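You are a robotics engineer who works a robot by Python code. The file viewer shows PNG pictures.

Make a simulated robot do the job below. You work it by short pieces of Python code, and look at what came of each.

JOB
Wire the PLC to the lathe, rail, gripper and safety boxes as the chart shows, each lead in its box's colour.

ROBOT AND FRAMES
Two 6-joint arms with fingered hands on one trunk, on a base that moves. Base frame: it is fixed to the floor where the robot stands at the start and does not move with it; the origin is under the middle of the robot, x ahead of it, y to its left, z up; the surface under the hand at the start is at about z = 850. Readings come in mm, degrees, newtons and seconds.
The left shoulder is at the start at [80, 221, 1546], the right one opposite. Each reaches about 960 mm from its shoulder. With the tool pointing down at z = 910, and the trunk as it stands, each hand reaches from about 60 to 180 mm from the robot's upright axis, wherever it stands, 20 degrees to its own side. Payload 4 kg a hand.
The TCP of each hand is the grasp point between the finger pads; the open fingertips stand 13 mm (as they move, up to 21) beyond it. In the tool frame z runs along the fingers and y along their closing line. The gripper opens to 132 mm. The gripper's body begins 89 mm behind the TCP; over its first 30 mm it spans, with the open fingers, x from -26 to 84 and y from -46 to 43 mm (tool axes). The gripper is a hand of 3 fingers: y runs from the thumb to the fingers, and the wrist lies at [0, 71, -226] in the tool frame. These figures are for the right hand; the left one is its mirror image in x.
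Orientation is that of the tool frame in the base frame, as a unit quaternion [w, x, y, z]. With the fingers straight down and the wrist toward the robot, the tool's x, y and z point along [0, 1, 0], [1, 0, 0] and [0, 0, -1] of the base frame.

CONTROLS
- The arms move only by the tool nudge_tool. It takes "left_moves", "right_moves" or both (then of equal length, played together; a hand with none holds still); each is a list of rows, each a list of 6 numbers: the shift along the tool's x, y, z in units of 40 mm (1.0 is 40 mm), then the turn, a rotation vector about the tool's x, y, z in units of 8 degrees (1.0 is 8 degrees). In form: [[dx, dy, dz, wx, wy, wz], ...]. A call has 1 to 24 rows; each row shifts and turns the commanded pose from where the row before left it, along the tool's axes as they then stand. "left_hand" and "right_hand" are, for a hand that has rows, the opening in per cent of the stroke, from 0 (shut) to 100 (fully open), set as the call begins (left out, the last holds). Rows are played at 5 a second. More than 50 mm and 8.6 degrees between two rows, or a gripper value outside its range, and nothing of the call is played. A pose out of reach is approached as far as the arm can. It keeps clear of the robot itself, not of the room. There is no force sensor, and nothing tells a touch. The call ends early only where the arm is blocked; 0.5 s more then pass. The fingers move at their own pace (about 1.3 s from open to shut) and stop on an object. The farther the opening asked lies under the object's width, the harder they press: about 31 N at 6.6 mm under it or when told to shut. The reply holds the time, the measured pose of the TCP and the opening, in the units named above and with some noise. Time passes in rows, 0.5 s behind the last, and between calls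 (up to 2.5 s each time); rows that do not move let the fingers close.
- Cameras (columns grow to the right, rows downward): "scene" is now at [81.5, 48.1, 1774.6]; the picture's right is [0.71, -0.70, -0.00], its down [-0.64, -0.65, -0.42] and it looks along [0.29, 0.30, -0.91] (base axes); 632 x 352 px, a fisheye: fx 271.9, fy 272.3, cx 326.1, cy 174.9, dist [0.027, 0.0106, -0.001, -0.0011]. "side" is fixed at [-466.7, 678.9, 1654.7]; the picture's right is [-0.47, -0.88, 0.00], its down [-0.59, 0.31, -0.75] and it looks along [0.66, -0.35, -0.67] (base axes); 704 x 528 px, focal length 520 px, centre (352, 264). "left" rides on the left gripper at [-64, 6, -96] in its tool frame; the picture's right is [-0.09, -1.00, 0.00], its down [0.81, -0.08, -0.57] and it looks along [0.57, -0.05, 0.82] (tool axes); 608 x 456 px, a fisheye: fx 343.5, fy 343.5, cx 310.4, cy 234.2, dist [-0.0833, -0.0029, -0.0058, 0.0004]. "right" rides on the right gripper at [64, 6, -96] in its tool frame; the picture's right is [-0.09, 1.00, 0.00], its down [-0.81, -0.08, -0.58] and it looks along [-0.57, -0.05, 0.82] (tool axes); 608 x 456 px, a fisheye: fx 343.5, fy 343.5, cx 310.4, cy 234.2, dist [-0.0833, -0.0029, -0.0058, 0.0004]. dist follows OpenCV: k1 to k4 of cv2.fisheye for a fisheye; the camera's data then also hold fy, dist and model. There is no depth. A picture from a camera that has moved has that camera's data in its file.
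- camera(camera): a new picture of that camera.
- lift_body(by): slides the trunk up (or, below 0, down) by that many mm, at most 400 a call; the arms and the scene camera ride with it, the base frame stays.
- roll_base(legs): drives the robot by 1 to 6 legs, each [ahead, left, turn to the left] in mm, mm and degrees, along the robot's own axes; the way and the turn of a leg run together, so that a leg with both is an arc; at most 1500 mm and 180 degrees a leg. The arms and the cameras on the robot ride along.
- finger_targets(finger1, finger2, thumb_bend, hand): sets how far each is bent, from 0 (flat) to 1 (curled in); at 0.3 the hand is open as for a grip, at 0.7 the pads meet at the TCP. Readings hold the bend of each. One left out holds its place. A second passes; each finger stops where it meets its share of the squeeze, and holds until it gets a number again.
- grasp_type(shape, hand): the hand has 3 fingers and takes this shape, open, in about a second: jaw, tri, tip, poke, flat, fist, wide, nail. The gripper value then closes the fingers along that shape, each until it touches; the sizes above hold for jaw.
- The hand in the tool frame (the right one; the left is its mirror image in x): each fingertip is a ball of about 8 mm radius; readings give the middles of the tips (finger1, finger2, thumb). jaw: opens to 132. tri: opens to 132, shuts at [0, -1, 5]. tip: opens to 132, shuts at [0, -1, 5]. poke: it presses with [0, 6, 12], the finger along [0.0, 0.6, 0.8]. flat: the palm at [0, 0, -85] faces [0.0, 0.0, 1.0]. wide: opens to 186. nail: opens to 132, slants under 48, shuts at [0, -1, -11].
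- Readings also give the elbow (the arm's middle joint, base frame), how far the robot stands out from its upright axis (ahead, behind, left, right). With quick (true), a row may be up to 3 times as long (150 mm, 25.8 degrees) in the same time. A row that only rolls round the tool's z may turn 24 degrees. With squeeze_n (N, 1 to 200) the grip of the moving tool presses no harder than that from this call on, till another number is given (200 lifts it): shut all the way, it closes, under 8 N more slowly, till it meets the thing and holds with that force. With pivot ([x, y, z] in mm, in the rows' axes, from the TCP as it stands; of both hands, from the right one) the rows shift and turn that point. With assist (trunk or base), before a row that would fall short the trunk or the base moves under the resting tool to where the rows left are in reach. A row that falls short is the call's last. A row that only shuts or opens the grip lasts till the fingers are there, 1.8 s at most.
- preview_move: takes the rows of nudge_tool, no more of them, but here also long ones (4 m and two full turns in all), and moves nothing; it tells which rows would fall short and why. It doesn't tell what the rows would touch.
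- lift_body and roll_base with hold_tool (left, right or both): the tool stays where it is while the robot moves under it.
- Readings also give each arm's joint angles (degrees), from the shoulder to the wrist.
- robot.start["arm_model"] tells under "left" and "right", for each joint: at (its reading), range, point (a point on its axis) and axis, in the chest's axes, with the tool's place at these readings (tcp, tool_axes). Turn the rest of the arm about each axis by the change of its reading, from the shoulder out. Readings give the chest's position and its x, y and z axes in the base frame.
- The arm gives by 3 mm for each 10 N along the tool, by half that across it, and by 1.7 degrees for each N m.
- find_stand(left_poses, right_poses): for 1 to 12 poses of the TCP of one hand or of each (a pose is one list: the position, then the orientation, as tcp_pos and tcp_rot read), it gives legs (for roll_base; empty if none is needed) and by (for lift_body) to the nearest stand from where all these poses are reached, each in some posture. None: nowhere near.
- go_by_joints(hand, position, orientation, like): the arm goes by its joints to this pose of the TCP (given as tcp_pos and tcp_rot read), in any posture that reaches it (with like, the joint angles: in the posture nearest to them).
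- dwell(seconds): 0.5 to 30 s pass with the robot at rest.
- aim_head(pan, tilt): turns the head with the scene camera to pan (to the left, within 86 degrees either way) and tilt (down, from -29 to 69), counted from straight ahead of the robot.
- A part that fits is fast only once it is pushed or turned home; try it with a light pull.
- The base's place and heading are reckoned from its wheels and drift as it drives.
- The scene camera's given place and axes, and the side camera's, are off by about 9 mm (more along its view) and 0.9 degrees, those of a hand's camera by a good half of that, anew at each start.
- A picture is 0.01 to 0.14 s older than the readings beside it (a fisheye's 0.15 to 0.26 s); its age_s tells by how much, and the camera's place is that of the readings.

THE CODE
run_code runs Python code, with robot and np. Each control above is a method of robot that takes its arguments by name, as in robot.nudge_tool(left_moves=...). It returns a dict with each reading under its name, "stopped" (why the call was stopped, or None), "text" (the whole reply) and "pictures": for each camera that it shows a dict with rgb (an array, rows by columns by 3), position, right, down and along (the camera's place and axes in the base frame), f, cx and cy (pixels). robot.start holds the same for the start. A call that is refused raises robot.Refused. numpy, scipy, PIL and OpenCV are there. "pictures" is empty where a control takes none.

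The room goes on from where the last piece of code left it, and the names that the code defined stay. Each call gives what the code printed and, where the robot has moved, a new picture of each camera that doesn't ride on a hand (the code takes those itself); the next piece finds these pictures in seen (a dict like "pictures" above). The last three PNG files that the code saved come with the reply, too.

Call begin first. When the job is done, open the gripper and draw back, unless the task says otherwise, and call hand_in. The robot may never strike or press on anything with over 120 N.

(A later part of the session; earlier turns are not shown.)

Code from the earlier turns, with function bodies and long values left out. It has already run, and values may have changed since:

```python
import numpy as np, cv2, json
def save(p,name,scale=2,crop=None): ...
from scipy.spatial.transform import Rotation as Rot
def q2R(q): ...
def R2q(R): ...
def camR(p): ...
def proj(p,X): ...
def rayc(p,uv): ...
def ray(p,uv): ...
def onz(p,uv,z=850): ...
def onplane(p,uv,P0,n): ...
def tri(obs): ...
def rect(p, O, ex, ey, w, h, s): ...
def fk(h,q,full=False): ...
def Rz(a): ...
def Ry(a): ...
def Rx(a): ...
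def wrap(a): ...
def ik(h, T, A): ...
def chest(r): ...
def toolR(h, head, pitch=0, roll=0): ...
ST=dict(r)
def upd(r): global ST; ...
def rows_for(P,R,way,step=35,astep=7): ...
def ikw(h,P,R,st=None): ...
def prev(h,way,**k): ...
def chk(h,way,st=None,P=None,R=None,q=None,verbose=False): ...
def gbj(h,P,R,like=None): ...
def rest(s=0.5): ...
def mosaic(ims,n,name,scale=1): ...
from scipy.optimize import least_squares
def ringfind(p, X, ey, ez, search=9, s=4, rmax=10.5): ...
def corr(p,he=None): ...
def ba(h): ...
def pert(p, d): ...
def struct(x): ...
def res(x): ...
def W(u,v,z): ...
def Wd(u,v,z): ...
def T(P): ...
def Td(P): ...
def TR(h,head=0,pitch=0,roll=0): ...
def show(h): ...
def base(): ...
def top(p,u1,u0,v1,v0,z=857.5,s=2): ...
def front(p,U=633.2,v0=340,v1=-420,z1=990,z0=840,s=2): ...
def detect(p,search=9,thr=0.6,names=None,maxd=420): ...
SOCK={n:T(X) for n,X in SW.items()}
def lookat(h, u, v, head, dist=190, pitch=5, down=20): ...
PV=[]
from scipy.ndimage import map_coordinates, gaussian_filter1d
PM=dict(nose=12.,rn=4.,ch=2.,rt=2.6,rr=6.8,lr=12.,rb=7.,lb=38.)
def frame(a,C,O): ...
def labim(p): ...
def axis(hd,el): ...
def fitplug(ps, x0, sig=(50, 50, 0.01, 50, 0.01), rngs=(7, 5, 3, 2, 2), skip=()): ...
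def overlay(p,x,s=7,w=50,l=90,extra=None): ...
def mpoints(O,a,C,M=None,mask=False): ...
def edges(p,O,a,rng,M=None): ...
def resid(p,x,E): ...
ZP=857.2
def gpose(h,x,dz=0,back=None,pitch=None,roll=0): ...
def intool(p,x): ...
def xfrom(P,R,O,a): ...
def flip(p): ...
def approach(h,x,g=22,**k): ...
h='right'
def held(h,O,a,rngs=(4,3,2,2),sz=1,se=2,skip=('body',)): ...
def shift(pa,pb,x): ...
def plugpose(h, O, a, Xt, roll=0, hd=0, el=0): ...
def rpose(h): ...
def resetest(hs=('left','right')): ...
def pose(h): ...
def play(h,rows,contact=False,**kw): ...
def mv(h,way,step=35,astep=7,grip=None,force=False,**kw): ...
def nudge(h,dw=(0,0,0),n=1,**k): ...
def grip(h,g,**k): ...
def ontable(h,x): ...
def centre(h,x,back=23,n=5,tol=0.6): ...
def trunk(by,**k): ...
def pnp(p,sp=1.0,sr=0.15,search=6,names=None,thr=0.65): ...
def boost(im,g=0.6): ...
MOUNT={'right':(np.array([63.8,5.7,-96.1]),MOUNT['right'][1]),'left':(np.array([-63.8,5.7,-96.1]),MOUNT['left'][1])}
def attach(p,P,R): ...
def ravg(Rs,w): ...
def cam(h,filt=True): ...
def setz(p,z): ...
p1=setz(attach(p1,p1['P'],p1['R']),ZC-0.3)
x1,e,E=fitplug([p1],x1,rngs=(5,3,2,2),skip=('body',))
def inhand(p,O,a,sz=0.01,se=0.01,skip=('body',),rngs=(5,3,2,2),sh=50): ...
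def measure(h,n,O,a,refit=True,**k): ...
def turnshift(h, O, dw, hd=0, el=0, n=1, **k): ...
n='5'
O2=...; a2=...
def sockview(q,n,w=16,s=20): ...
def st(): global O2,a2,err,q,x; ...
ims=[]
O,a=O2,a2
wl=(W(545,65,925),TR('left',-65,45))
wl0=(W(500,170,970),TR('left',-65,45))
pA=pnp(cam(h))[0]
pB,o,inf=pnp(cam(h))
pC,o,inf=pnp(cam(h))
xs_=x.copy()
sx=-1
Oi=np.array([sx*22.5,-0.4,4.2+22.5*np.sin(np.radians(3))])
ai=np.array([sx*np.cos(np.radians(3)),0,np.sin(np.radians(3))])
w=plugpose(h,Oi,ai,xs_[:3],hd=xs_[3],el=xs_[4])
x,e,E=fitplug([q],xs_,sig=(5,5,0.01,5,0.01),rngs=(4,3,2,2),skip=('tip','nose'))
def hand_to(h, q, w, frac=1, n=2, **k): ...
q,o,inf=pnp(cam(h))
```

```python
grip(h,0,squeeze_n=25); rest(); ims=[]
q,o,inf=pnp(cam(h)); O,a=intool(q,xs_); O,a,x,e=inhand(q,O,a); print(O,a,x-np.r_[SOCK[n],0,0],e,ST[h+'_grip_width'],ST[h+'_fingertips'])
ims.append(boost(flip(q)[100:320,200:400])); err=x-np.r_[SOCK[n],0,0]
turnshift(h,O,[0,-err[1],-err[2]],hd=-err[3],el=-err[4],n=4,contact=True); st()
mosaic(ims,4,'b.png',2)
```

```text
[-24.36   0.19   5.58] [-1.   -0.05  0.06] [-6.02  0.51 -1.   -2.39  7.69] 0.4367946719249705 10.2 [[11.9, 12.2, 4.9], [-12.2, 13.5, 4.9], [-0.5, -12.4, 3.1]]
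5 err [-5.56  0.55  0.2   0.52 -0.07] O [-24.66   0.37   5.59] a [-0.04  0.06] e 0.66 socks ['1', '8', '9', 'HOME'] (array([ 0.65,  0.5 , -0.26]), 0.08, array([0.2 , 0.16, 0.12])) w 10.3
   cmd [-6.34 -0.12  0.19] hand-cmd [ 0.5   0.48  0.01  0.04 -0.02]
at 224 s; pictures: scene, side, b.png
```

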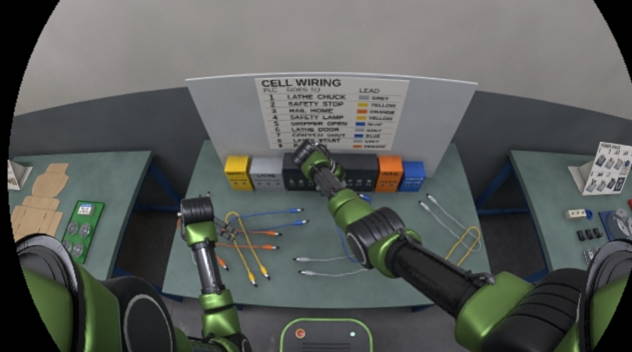

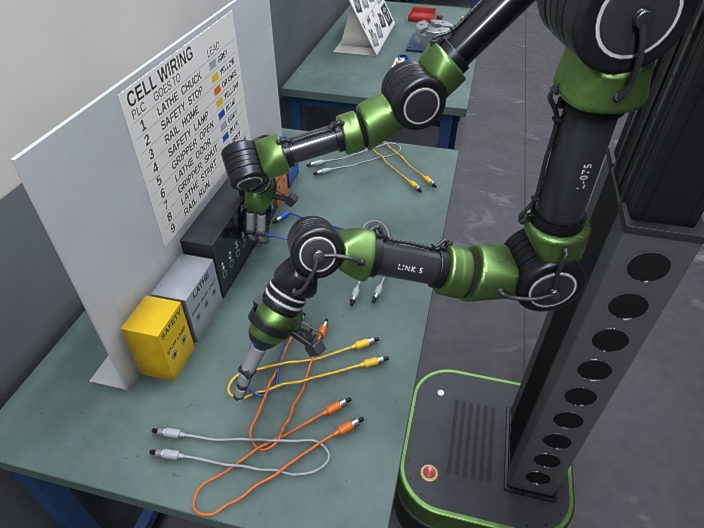

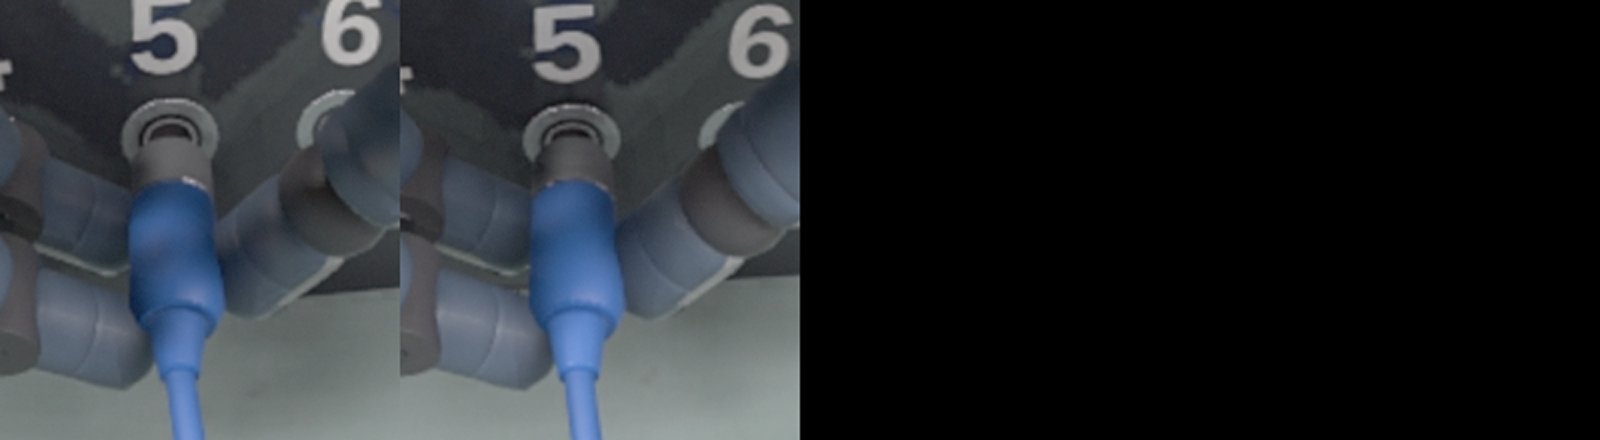

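```python
PM.update(s2=-38.,r2=4.1,s3=-47.,r3=2.8)
_mp=mpoints
def mpoints(O,a,C,M=None,mask=False):
    M=M or PM; P,Tn,K,V=_mp(O,a,C,M,True); P=list(P);Tn=list(Tn);V=list(V); e1,e2,d,sc=frame(a,C,O)
    for f in (0.55,0.7,0.85):
        s=M['s2']+(M['s3']-M['s2'])*f; r=M['r2']+(M['r3']-M['r2'])*f
        for sg in(1,-1): P.append(O+a*s+r*sg*e2); Tn.append(a); K.append('relief'); V.append(1)
    for t in np.radians(np.linspace(-30,30,4)):
        P.append(O+a*M['s3']+M['r3']*(e1*np.cos(t)+e2*np.sin(t))); Tn.append(-e1*np.sin(t)+e2*np.cos(t)); K.append('end'); V.append(1)
    for t in np.radians(np.linspace(-35,35,4)):
        P.append(O+a*M['s2']+M['r2']*(e1*np.cos(t)+e2*np.sin(t))); Tn.append(-e1*np.sin(t)+e2*np.cos(t)); K.append('neck'); V.append(1)
    return (np.array(P),np.array(Tn),K,np.array(V,float)) if mask else (np.array(P),np.array(Tn),K)
ims=[]
for k,x0 in[(PV[1],(479.7,-104.9,ZP,63,0)),(PV[2],(479,-106.8,ZP,63,0)),(p1,x1)]:
    xx,e,E=fitplug([k],x0,rngs=(4,3,2,2),skip=('end','neck','relief')); print(resid(k,xx,E[0])); ims.append(overlay(k,xx,s=10,w=30,l=80))
xx,e,E=fitplug([q],x,sig=(5,5,5,5,10),rngs=(8,5,3,3,2,2),skip=('end','neck','tip','nose')); print(xx-np.r_[SOCK[n],0,0],e,intool(q,xx)); ims.append(boost(overlay(q,xx,s=10,w=30,l=80)))
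mosaic(ims,4,'a.png',1.3)
```

```text
{'body': 0.1, 'end': -2.12, 'front': -0.1, 'joint': 0.06, 'neck': -1.27, 'nose': -0.12, 'relief': -0.54, 'ring': -0.64, 'tip': -0.13}
{'body': 0.17, 'end': -1.49, 'front': -0.33, 'joint': -0.01, 'neck': -2.08, 'nose': -0.05, 'relief': -0.31, 'ring': 0.37, 'tip': 0.23}
{'body': -0.86, 'end': -2.02, 'front': -0.45, 'joint': 0.02, 'neck': -2.26, 'nose': -0.41, 'relief': -0.44, 'ring': -0.28, 'tip': 0.07}
[-8.05  0.15  3.83 -0.52  3.11] 0.7955590332279099 (array([-22.35,   0.11,   1.83]), array([-1.  , -0.06,  0.  ]))
at 224 s; pictures: a.png
```

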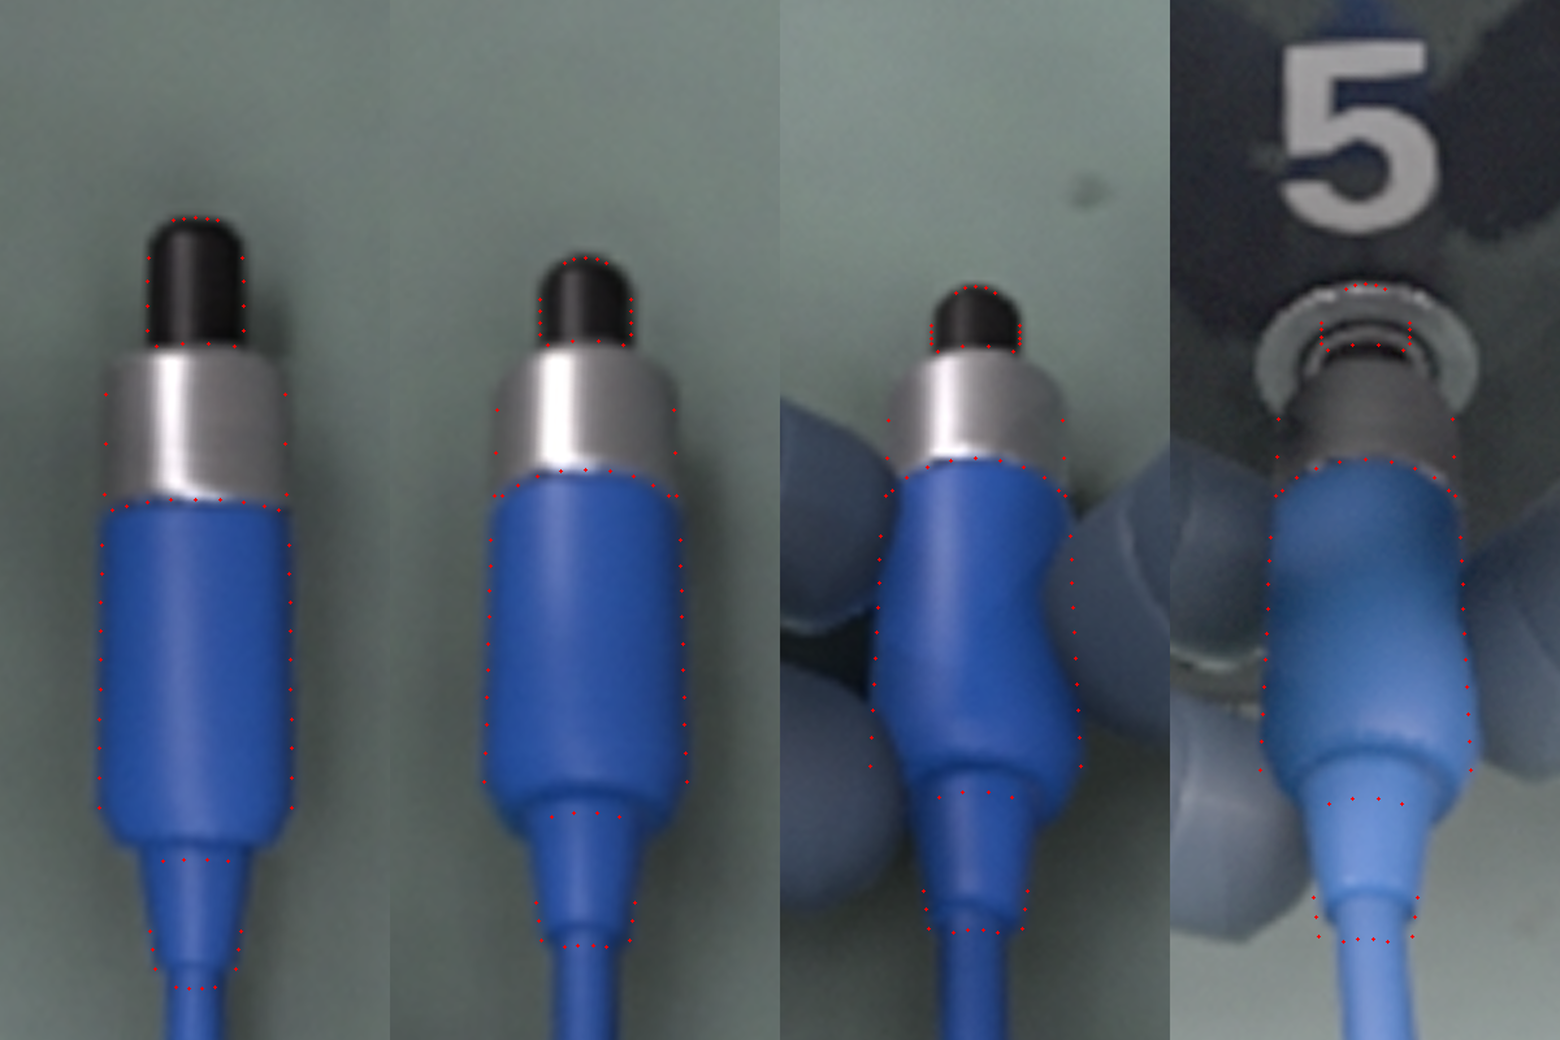

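```python
def edges(p,O,a,rng,M=None):
    P,Tn,K,V=mpoints(O,a,p['position'],M,True); uv=proj(p,P); t=proj(p,P+0.1*Tn)-uv; t/=np.linalg.norm(t,axis=1,keepdims=True)
    n=np.stack([-t[:,1],t[:,0]],1); ds=np.arange(-rng-3,rng+3.01,0.25); im=labim(p); pr=0
    for k in(-1,0,1):
        q=uv[:,None]+n[:,None]*ds[None,:,None]+k*t[:,None]
        pr=pr+np.stack([map_coordinates(im[...,c],[q[...,1],q[...,0]],order=1,mode='nearest') for c in range(3)],-1)/3
    g=np.linalg.norm(gaussian_filter1d(pr,2.5,axis=1,order=1),axis=2)*4
    val=np.array([k in('neck','end') for k in K])
    g[val]=np.maximum(gaussian_filter1d(pr[val][...,0],3.5,axis=1,order=2,truncate=6),0)*16*4
    gw=g*np.exp(-0.5*(ds/rng)**2)*(abs(ds)<=rng); i=gw.argmax(1); ar=np.arange(len(i))
    i=np.clip(i,1,len(ds)-2)
    for _ in range(3): i=np.clip(i+(g[ar,i+1]>g[ar,i])-1*((g[ar,i-1]>g[ar,i])&~(g[ar,i+1]>g[ar,i])),1,len(ds)-2)
    den=g[ar,i-1]-2*g[ar,i]+g[ar,i+1]; off=ds[i]+0.25*np.clip(0.5*(g[ar,i-1]-g[ar,i+1])/np.minimum(den,-1e-6),-1,1)
    w=np.clip((g[ar,i]-2)/6,0,1)*np.array([0.4 if k=='ring' else 1 for k in K])*(uv[:,0]>4)*(uv[:,0]<604)*(uv[:,1]>4)*(uv[:,1]<452)*V
    return uv+n*off[:,None],n,w,K
PM.update(s2=-36.6,r2=4.1,s3=-45.8,r3=2.7)
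for k,x0 in[(PV[1],(479.7,-104.9,ZP,63,0)),(PV[2],(479,-106.8,ZP,63,0)),(PV[2],(521.6,-128.2,ZP,63,0)),(PV[3],(479,-105,ZP,63,0)),(p1,x1)]:
    xx,e,E=fitplug([k],x0,rngs=(4,3,2,2),skip=('end','neck','relief')); print(resid(k,xx,E[0]))
def fitsock(ps,n,x0,rngs=(8,5,3,2,2),skip=('tip','nose'),sl=0.3):
    # plug with its nose in socket n
    x=np.array(x0,float); S=SOCK[n]
    for rng in rngs:
        E=[edges(p,W(*x[:3]),axis(*x[3:]),rng) for p in ps]
        def res(y):
            r=[]; A=axis(*y[3:]); t=Td(A); c=y[:3]+t*(S[0]-y[0])/t[0]-S
            for p,(q,nn,w,K) in zip(ps,E):
                P,_,_=mpoints(W(*y[:3]),A,p['position']); r+=list(((proj(p,P)-q)*nn).sum(1)*w*np.array([k not in skip for k in K])/0.5)
            return np.r_[np.sign(r)*np.sqrt(np.log1p(np.square(r)/max(1,rng/2)**2))*max(1,rng/2),c[1:]/sl,y[3:]/15]
        s=least_squares(res,x); x=s.x
    return x,float(np.sqrt(np.mean(s.fun[:-4]**2))*0.5),E
xx,e,E=fitsock([q],n,np.r_[SOCK[n]-[5,0,0],0,-5]); print(xx-np.r_[SOCK[n],0,0],e,intool(q,xx),resid(q,xx,E[0]))
xy,e,E=fitsock([pA,pB,pC],n,xs_); print(xy-np.r_[SOCK[n],0,0],e)
for k in(pA,pB,pC): print(fitsock([k],n,xs_)[0]-np.r_[SOCK[n],0,0])
mosaic([boost(overlay(q,xx,s=10,w=30,l=80))]+[boost(overlay(k,xy,s=10,w=30,l=80)) for k in(pA,pB,pC)],4,'a.png',1.3)
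```

```text
{'body': 0.1, 'end': -0.25, 'front': -0.1, 'joint': 0.06, 'neck': 0.5, 'nose': -0.12, 'relief': 0.36, 'ring': -0.65, 'tip': -0.13}
{'body': 0.17, 'end': -0.05, 'front': -0.33, 'joint': -0.01, 'neck': -0.42, 'nose': -0.05, 'relief': 0.39, 'ring': 0.37, 'tip': 0.23}
{'body': 0.09, 'end': 0.14, 'front': -0.32, 'joint': 0.01, 'neck': -0.37, 'nose': -0.21, 'relief': 0.43, 'ring': 0.01, 'tip': 0.24}
{'body': -0.03, 'end': -0.29, 'front': -0.23, 'joint': 0.1, 'neck': -0.81, 'nose': -0.26, 'relief': 0.37, 'ring': -0.09, 'tip': 0.09}
{'body': -0.86, 'end': -1.21, 'front': -0.45, 'joint': 0.02, 'neck': -1.42, 'nose': -0.41, 'relief': 0.53, 'ring': -0.28, 'tip': 0.07}
[-7.81  0.43  1.1   0.47 -4.61] 0.39224494968594575 (array([-22.45,   0.36,   4.57]), array([-0.99, -0.04,  0.13])) {'body': 0.18, 'end': 1.54, 'front': 0.87, 'joint': -0.08, 'neck': -0.14, 'nose': 0.03, 'relief': 1.06, 'ring': 0.01, 'tip': 0.22}
[-7.76 -0.28 -1.06  1.05  7.49] 0.3684874772399439
[-8.35 -0.15 -0.81  1.27  6.43]
[-8.64 -0.63 -0.67  2.86  5.55]
[-8.06 -0.44 -1.07  1.63  7.59]
at 224 s; pictures: a.png
```

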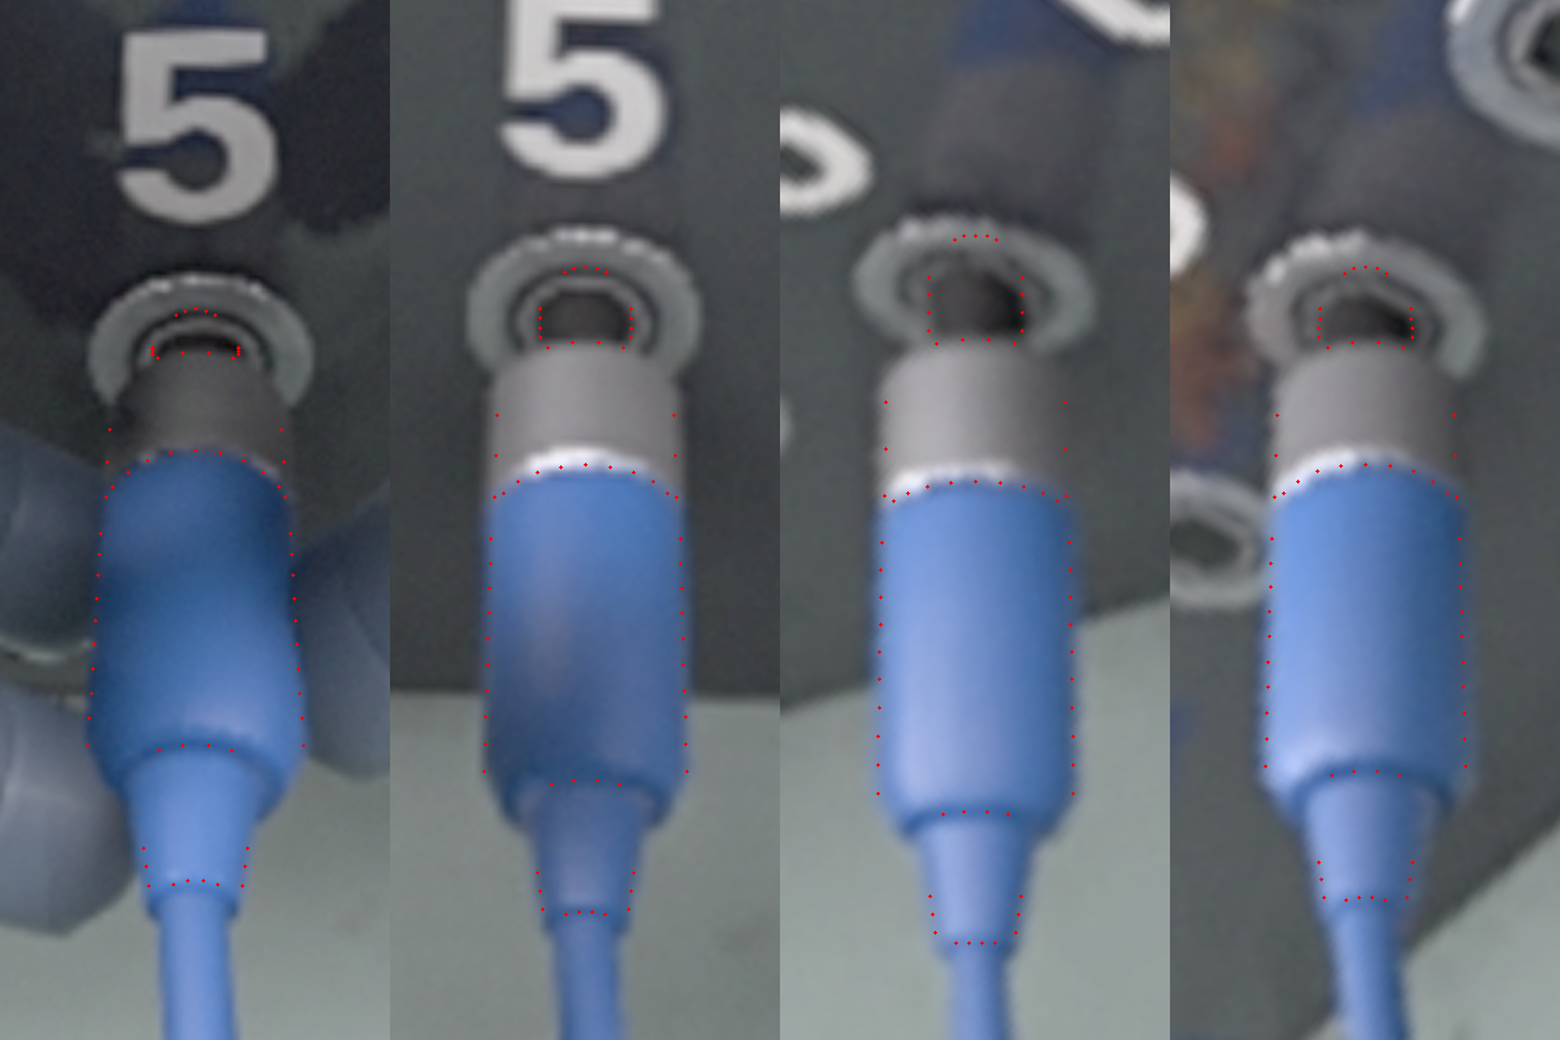

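```python
O,a=intool(q,xx); err=xx-np.r_[SOCK[n],0,0]
def ss(skip=('tip','nose')):
    global q,xx,err,O2,a2
    rest(); q,o,inf=pnp(cam(h)); xx,e,E=fitsock([q],n,xfrom(q['P'],q['R'],O,a),rngs=(5,3,2,2),skip=skip); err=xx-np.r_[SOCK[n],0,0]; O2,a2=intool(q,xx)
    c=xfrom(*pose(h),O,a); m=xfrom(q['P'],q['R'],O,a)
    print('plug',err,'e %.2f'%e,'O',O2,a2[1:],'w',ST[h+'_grip_width'],'| cmd',c[:3]-SOCK[n],'hand-cmd',m-c,len(o))
    ims.append(boost(flip(q)[100:320,200:400]))
ims=[]
turnshift(h,O,[0,-0.2,-0.8],el=-err[4],n=3,contact=True); ss()
for i in range(3):
    nudge(h,(2,0,0),n=2,contact=True); ss()
mosaic(ims,4,'b.png',2)
```

```text
plug [-8.17  0.21  0.74  0.71 -1.15] e 0.37 O [-21.8    0.19   4.05] [-0.04  0.15] w 10.5 | cmd [-8.32 -0.25  0.29] hand-cmd [ 0.85  0.66  0.02 -0.04 -0.15] 3
plug [-7.87  0.08  0.6   1.24 -1.08] e 0.37 O [-21.4    0.44   3.67] [-0.03  0.15] w 10.5 | cmd [-6.32 -0.25  0.29] hand-cmd [-0.4   0.31 -0.45  0.02 -0.1 ] 3
plug [-6.93  0.26  0.61  0.73 -0.66] e 0.37 O [-21.53   0.2    3.63] [-0.04  0.14] w 11.0 | cmd [-4.32 -0.25  0.29] hand-cmd [-1.59  0.73 -0.49 -0.04 -0.26] 3
plug [-6.06  0.04  0.46  1.09 -0.85] e 0.36 O [-21.21  -0.     3.65] [-0.03  0.15] w 10.9 | cmd [-2.32 -0.25  0.29] hand-cmd [-2.41  0.72 -0.59  0.02 -0.21] 3
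at 230 s; pictures: scene, side, b.png
```

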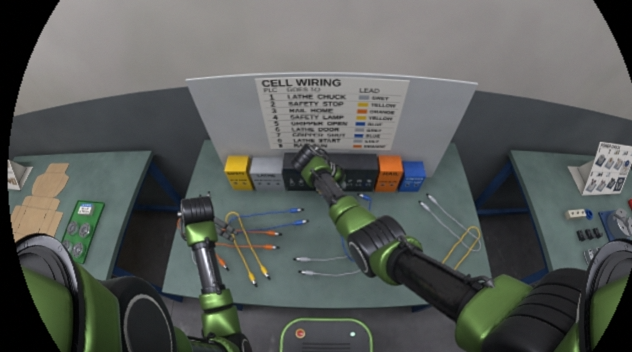

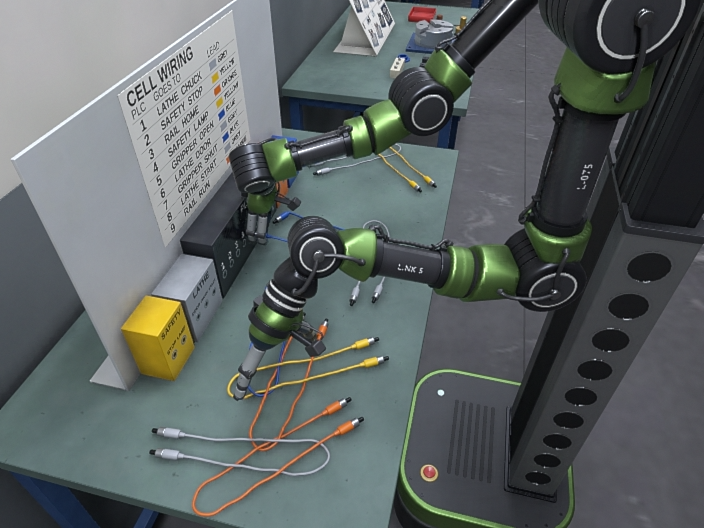

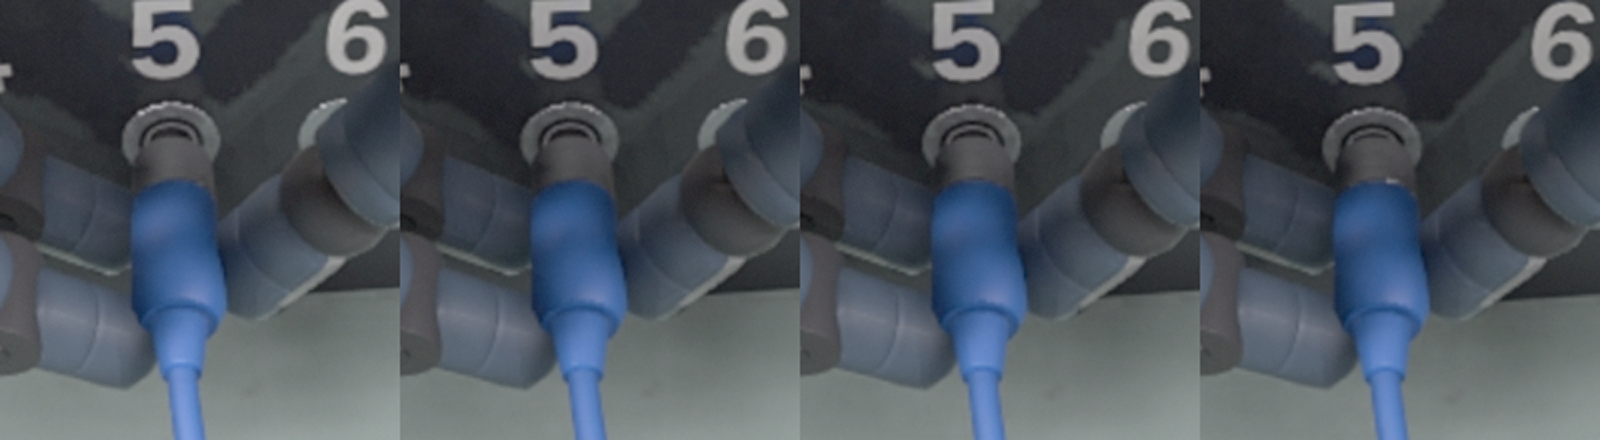

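```python
ims=[]
for i in range(4):
    nudge(h,(2,0,0),n=2,contact=True); ss()
    lag=(xfrom(*pose(h),O,a)-xfrom(q['P'],q['R'],O,a))[0]
    if lag>6.5 or abs(O2[0]-O[0])>3: break
mosaic(ims,4,'b.png',2)
```

```text
plug [-5.69  0.09  0.41  1.28 -0.74] e 0.37 O [-20.87   0.03   3.29] [-0.03  0.14] w 10.9 | cmd [-0.32 -0.25  0.29] hand-cmd [-3.67  0.75 -0.95  0.04 -0.45] 3
plug [-2.11  0.21  0.44  1.   -0.35] e 0.34 O [-21.25  -0.2    3.36] [-0.03  0.14] w 10.9 | cmd [ 1.68 -0.25  0.29] hand-cmd [-2.47  1.09 -0.88  0.03 -0.2 ] 3
plug [-1.68  0.25  0.37  1.33 -0.81] e 0.35 O [-20.8    0.     3.25] [-0.03  0.14] w 10.9 | cmd [ 3.68 -0.25  0.29] hand-cmd [-3.58  0.96 -1.01  0.06 -0.31] 3
plug [-1.26  0.21  0.49  1.16 -0.1 ] e 0.33 O [-20.83  -0.11   2.92] [-0.03  0.13] w 11.0 | cmd [ 5.68 -0.25  0.29] hand-cmd [-5.16  1.02 -1.23  0.07 -0.5 ] 3
at 234 s; pictures: scene, side, b.png
```

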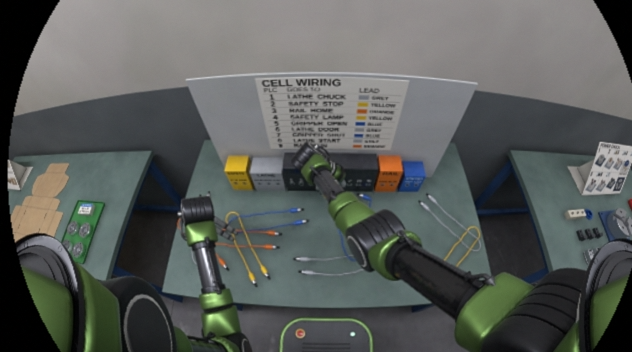

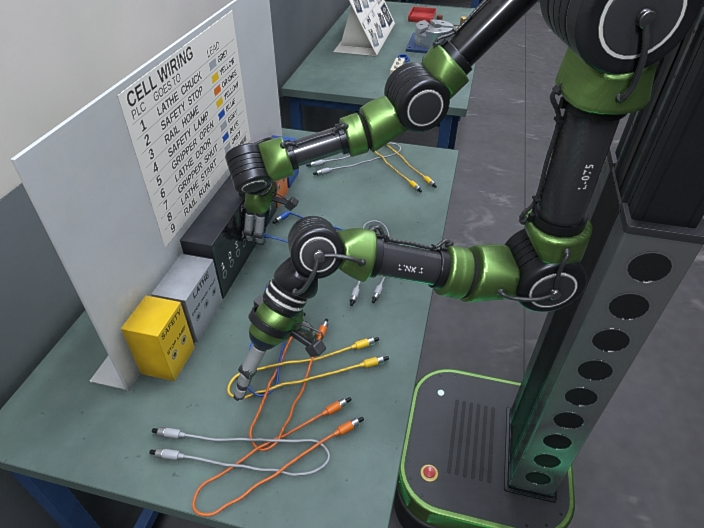

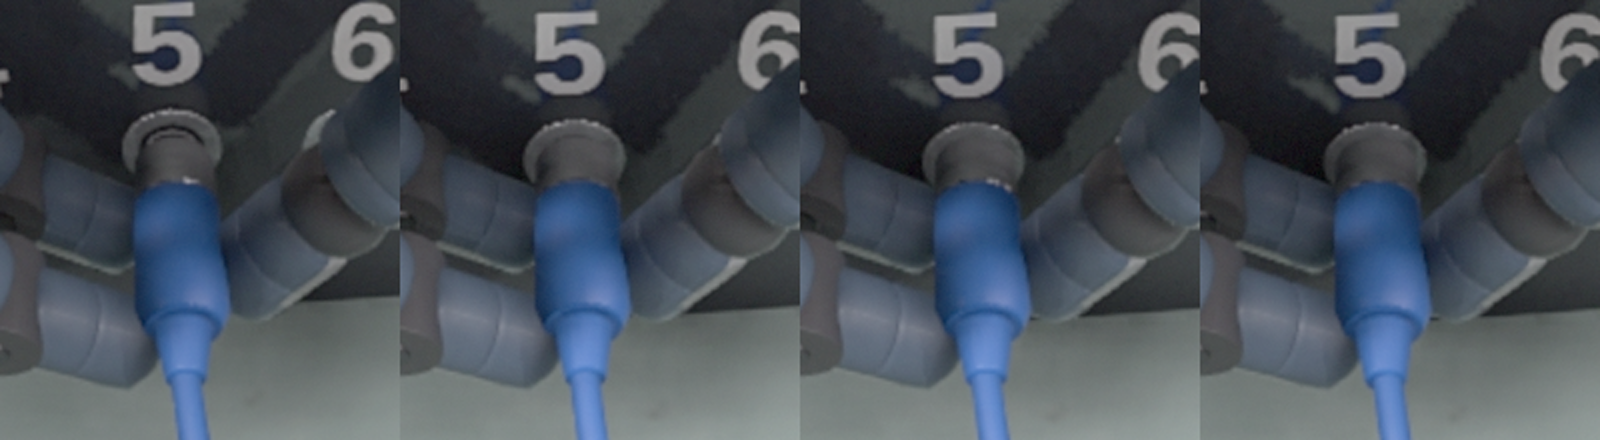

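```python
ims=[]
nudge(h,(-6,0.3,-0.6),n=3,contact=True); ss()
nudge(h,(-1.5,0,0),n=2,contact=True); ss()
nudge(h,(1.5,0,0),n=2,contact=True)
grip(h,18); rest(); nudge(h,(-6,0,6),n=2); nudge(h,(-10,0,22),n=3); grip(h,45); rest(); pA=pnp(cam(h))[0]
mv(h,(W(575,-110,945),TR(h,55,10))); rest(); pB,o,inf=pnp(cam(h))
mv(h,(W(585,-60,950),TR(h,60,0))); rest(); pC,o,inf=pnp(cam(h))
xy,e,E=fitsock([pA,pB,pC],n,np.r_[SOCK[n]-[1,0,0],0,0]); print(xy-np.r_[SOCK[n],0,0],e)
mosaic([boost(overlay(k,xy,s=10,w=40,l=80)) for k in(pA,pB,pC)],3,'a.png',1.2)
```

```text
plug [-1.81  0.37  0.5   0.64 -1.74] e 0.33 O [-20.88  -0.42   3.28] [-0.04  0.16] w 11.0 | cmd [-0.32  0.05 -0.31] hand-cmd [ 0.2   1.19 -0.26 -0.03 -0.01] 3
plug [-1.69  0.31  0.51  0.5  -1.75] e 0.34 O [-21.2   -0.47   3.59] [-0.04  0.17] w 11.0 | cmd [-1.82  0.05 -0.31] hand-cmd [ 1.45  1.16  0.02 -0.04  0.03] 3
far off [-8.48 -2.78 -1.6 ]
[-0.51 -0.29  0.1   0.44  0.12] 0.3886218078893164
at 247 s; pictures: scene, side, a.png
```

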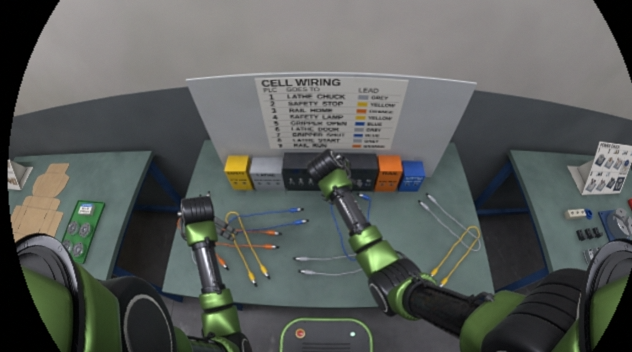

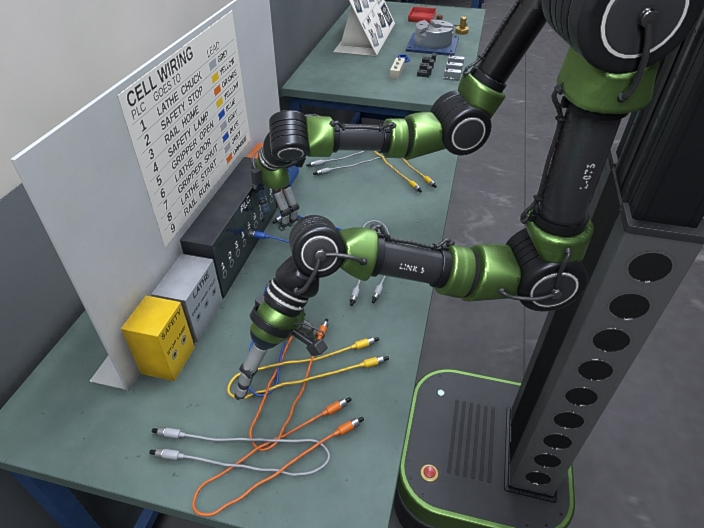

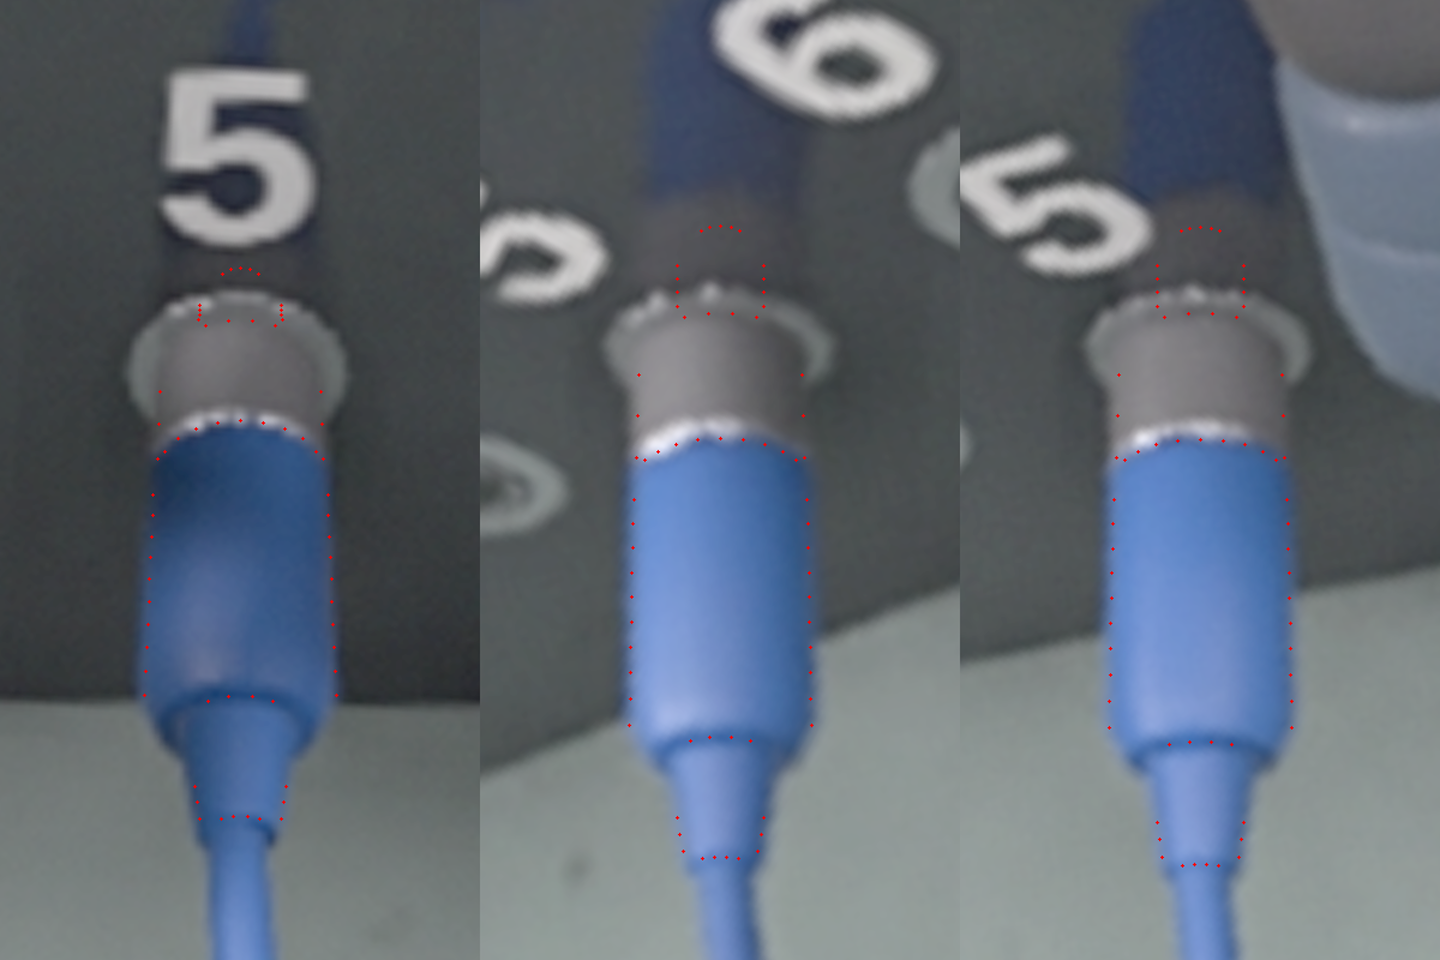

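```python
nudge(h,(-50,0,0),n=3,contact=True); rest(); resetest([h]); show(h)
q,o,inf=pnp(cam(h)); print(list(o),inf)
# boxes in the table frame: v range and top
BOXES=[(341,260,975),(246,130,968),(124,-204,998),(-211,-293,990),(-308,-389,960)]
def hspheres(h,g):
    s=1 if h=='right' else -1; o=g/2; k=np.clip((g-14)/118,0,1); S=[]
    for x in(12,-12):
        pts=[(o+8,5,8.5),(31+0.78*(o-7),-9-6*k,9.5),(42.5+0.42*(o-7),-40-3*k,11),(26,-90,11)]
        for A,B in zip(pts[:-1],pts[1:]):
            for t in(0,.33,.66): y,z,r=np.array(A)*(1-t)+np.array(B)*t; S.append((x,y,z,r))
    pts=[(-o-8.5,4,9.5),(-25-0.85*(o-7),-11-4*k,10),(-47-0.42*(o-7),-40-3*k,11),(-27,-85,12)]
    for A,B in zip(pts[:-1],pts[1:]):
        for t in(0,.33,.66): y,z,r=np.array(A)*(1-t)+np.array(B)*t; S.append((0,y,z,r))
    S+=[(0,-17,-112,28),(0,15,-112,28),(s*72,6,-108,19),(s*45,6,-112,12),(-s*35,-10,-106,9),(-s*35,-10,-122,9),(0,15,-160,35),(0,40,-190,38),(0,71,-226,70)]
    return np.array(S,float)
def clearance(h,P,R,g=None,plugs=()):
    S=hspheres(h,ST[h+'_grip_width'] if g is None else g); C=T(P+S[:,:3]@R.T); r=S[:,3]; out={}
    d=np.full(len(C),1e3)
    for v1,v0,zt in BOXES:
        d=np.minimum(d,np.linalg.norm(np.stack([np.maximum(633.2-C[:,0],0),np.maximum(np.maximum(C[:,1]-v1,v0-C[:,1]),0),np.maximum(C[:,2]-zt,0)]),axis=0)-r)
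    out['box']=d.min(); out['board']=(703-C[:,0]-r).min(); out['table']=(C[:,2]-r-850).min(); d=np.full(len(C),1e3)
    for nn in plugs:
        X=SOCK[nn]
        for u0,u1,rr in((X[0]-37,X[0],7.3),(X[0]-47,X[0],3.5)):
            rad=np.maximum(np.hypot(C[:,1]-X[1],C[:,2]-X[2])-rr,0); d=np.minimum(d,np.hypot(np.maximum(u0-C[:,0],0),rad)-r)
    out['plug']=d.min(); return out
DONE=['5']
def pathclear(h,way,g=None,ign=()):
    P,R=pose(h); best={}
    for (P1,R1) in way:
        rv=Rot.from_matrix(R.T@R1).as_rotvec(); n=int(max(1,np.linalg.norm(P1-P)/8,np.degrees(np.linalg.norm(rv))/3))
        for i in range(1,n+1):
            c=clearance(h,P+(P1-P)*i/n,R@Rot.from_rotvec(rv*i/n).as_matrix(),g,[d for d in DONE if d not in ign])
            for k,v in c.items(): best[k]=min(best.get(k,1e3),round(float(v),1))
        P,R=P1,R1
    return best
def handgap(h,way):
    o='left' if h=='right' else 'right'; Po,Ro=pose(o); So=hspheres(o,ST[o+'_grip_width']); Co=Po+So[:,:3]@Ro.T
    S=hspheres(h,ST[h+'_grip_width']); P,R=pose(h); m=1e3
    for (P1,R1) in way:
        rv=Rot.from_matrix(R.T@R1).as_rotvec()
        for t in np.linspace(0.1,1,10):
            C=P+(P1-P)*t+S[:,:3]@(R@Rot.from_rotvec(rv*t).as_matrix()).T
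            m=min(m,(np.linalg.norm(C[:,None]-Co[None],axis=2)-S[:,3][:,None]-So[:,3][None]).min())
        P,R=P1,R1
    return m
def mv(h,way,step=35,astep=7,grip=None,force=False,margin=3,ign=(),**kw):
    if isinstance(way,tuple): way=[way]
    m,j,q=chk(h,way)
    if (m<0.5 or j>25) and not force: raise RuntimeError(f'path bad margin {m} jump {j} {q}')
    g=max(ST[h+'_grip_width'],(grip or 0)*1.32); c=pathclear(h,way,g,ign); hg=handgap(h,way)
    if min(c['box'],c['plug'])<margin or c['board']<8 or c['table']<-2 or hg<25: raise RuntimeError(f'clearance {c} hands {hg}')
    rows=rows_for(*pose(h),way,step,astep)
    for i in range(0,len(rows),24):
        r=play(h,rows[i:i+24],**({h+'_hand':grip} if grip is not None and i==0 else {}),**kw)
    return r
print(clearance(h,W(585,-60,950),TR(h,60,0),58),clearance(h,pC['P'],pC['R'],58))
mv(h,(W(520,-220,990),TR(h,30,5))); rest(); q,o,inf=pnp(cam(h)); print(list(o),inf)
save(top(q,640,380,0,-400,s=3.5),'a.png',1)
```

```text
right UVZ [532.07 -61.29 950.6 ] head 60.2 z [ 0. -0. -1.] grip 58.6 q [-29.4, 13.8, 0.0, 87.7, -34.2, -80.3, -121.2]
['1', '2', '3', '4', '7', '8', '9'] {'d': array([ 2.2 ,  1.4 , -0.05]), 'r': array([ 0.06, -0.02,  0.02]), 'rms': 0.03, 'sd': array([0.22, 0.16, 0.3 ])}
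{'box': np.float64(-11.0), 'board': np.float64(58.2947312911632), 'table': np.float64(86.5), 'plug': np.float64(1000.0)} {'box': np.float64(-1.5777509359993473), 'board': np.float64(68.22224906400061), 'table': np.float64(84.6361552271577), 'plug': np.float64(1000.0)}
['6', '7', '8', '9', 'OPEN', 'SHUT'] {'d': array([0.36, 0.42, 0.46]), 'r': array([ 0.09, -0.04, -0.03]), 'rms': 0.04, 'sd': array([0.31, 0.33, 0.34])}
at 251 s; pictures: scene, side, a.png
```

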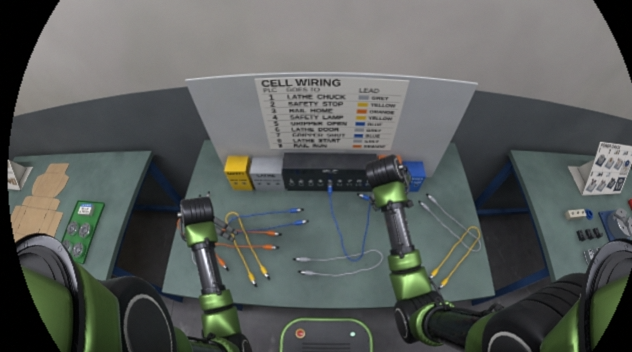

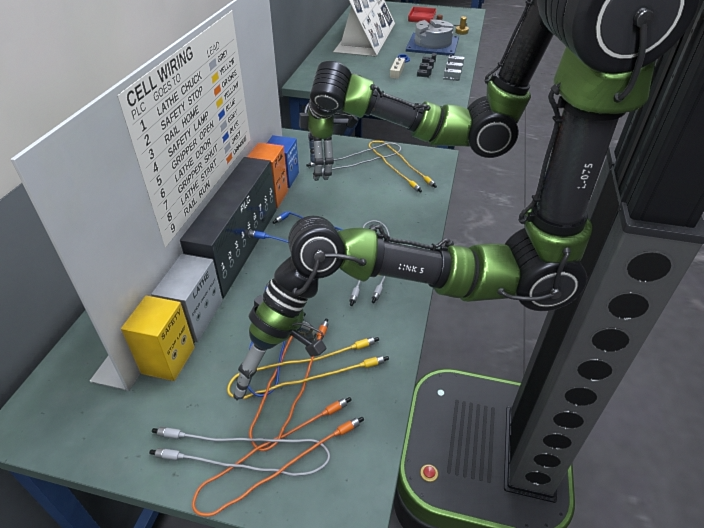

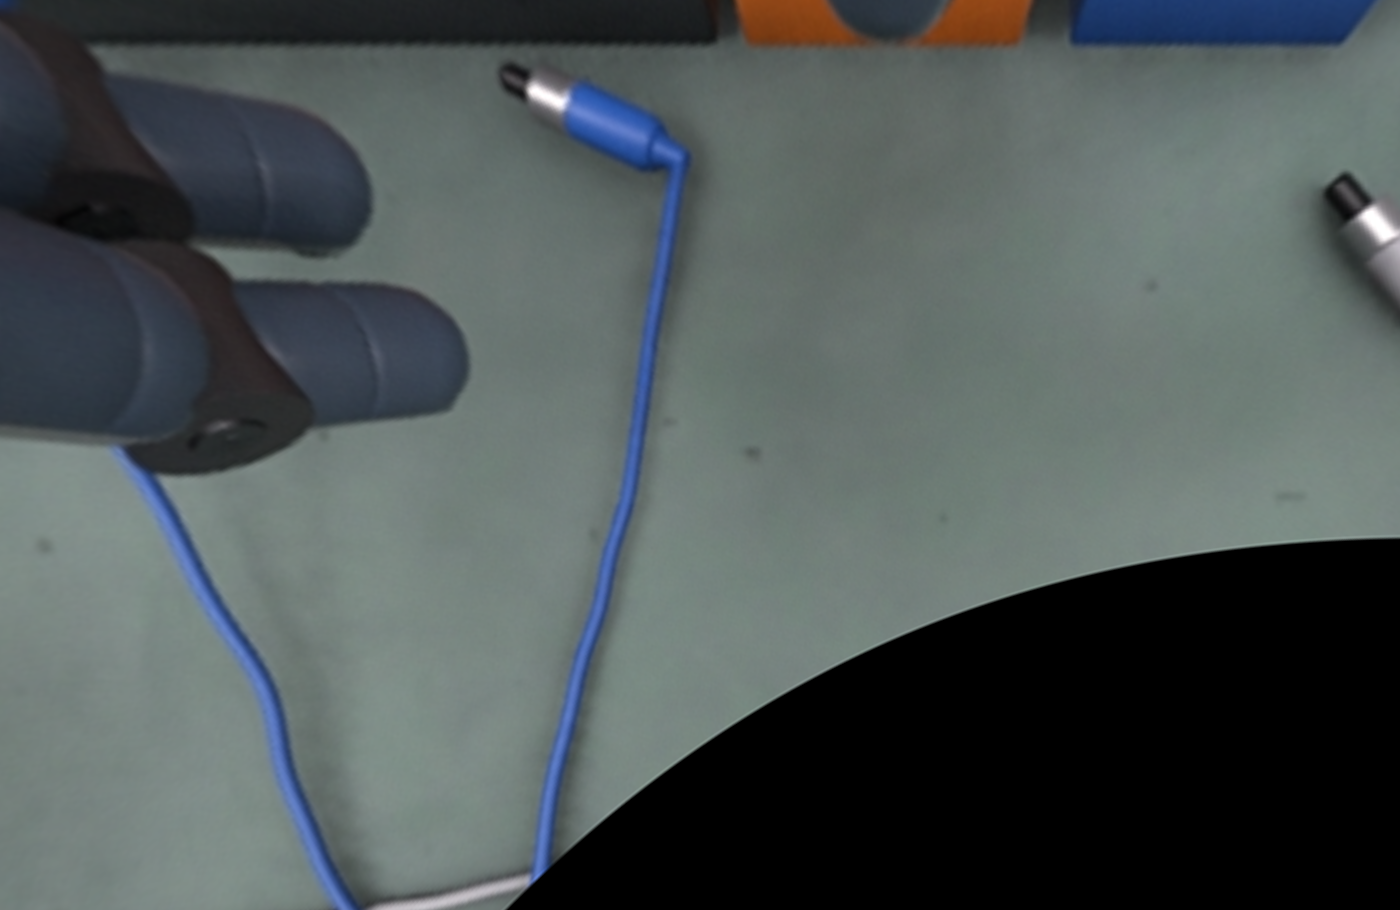

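```python
x,e,E=fitplug([q],(615,-151,ZP,62,0),rngs=(8,5,3,2,2)); print(x,e)
R=TR(h,x[3],0,3); print('roll check: y axis z',Td(R[:,1]))
if R[2,1]<0: R=TR(h,x[3],0,-3)
a_=axis(x[3],0); side=Wd(np.sin(np.radians(x[3])),-np.cos(np.radians(x[3])),0)
B=W(*x[:3])-a_*27+side*19.5; B[2]=861.5; print(T(B))
P=B-R@np.array([0,-75,4.2]); print(T(P),clearance(h,P,R,132,DONE),chk(h,[(P+[0,0,30],R),(P,R)]))
mv(h,(P+Wd(-25,0,40),R),grip=100); mv(h,(P+[0,0,22],R),step=10,margin=1); rest()
q,o,inf=pnp(cam(h)); x2,e,E=fitplug([q],x); print(list(o),inf,x2,T(q['P']+q['R']@np.array(ST[h+'_fingertips'][2])))
save(flip(q),'a.png',2)
```

```text
[ 613.76 -154.59  857.2    64.68    0.  ] 0.4393104780103292
roll check: y axis z [-0.9   0.43 -0.05]
[ 619.83 -187.33  861.5 ]
[ 552.33 -155.39  869.62] {'box': np.float64(2.3229344681357134), 'board': np.float64(72.12293446813567), 'table': np.float64(2.2258938850724235), 'plug': np.float64(101.9902646690704)} (26.3, 2.9, array([ -16.22,   12.01,    0.  ,   76.85,  -27.02,  -62.01, -131.25]))
['6', '7', '8', 'HOME'] {'d': array([ 0.07, -0.21, -0.13]), 'r': array([-0.02,  0.  ,  0.03]), 'rms': 0.03, 'sd': array([0.15, 0.13, 0.23])} [ 614.04 -154.61  857.2    64.61    0.  ] [ 619.55 -188.09  883.86]
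at 254 s; pictures: scene, side, a.png
```

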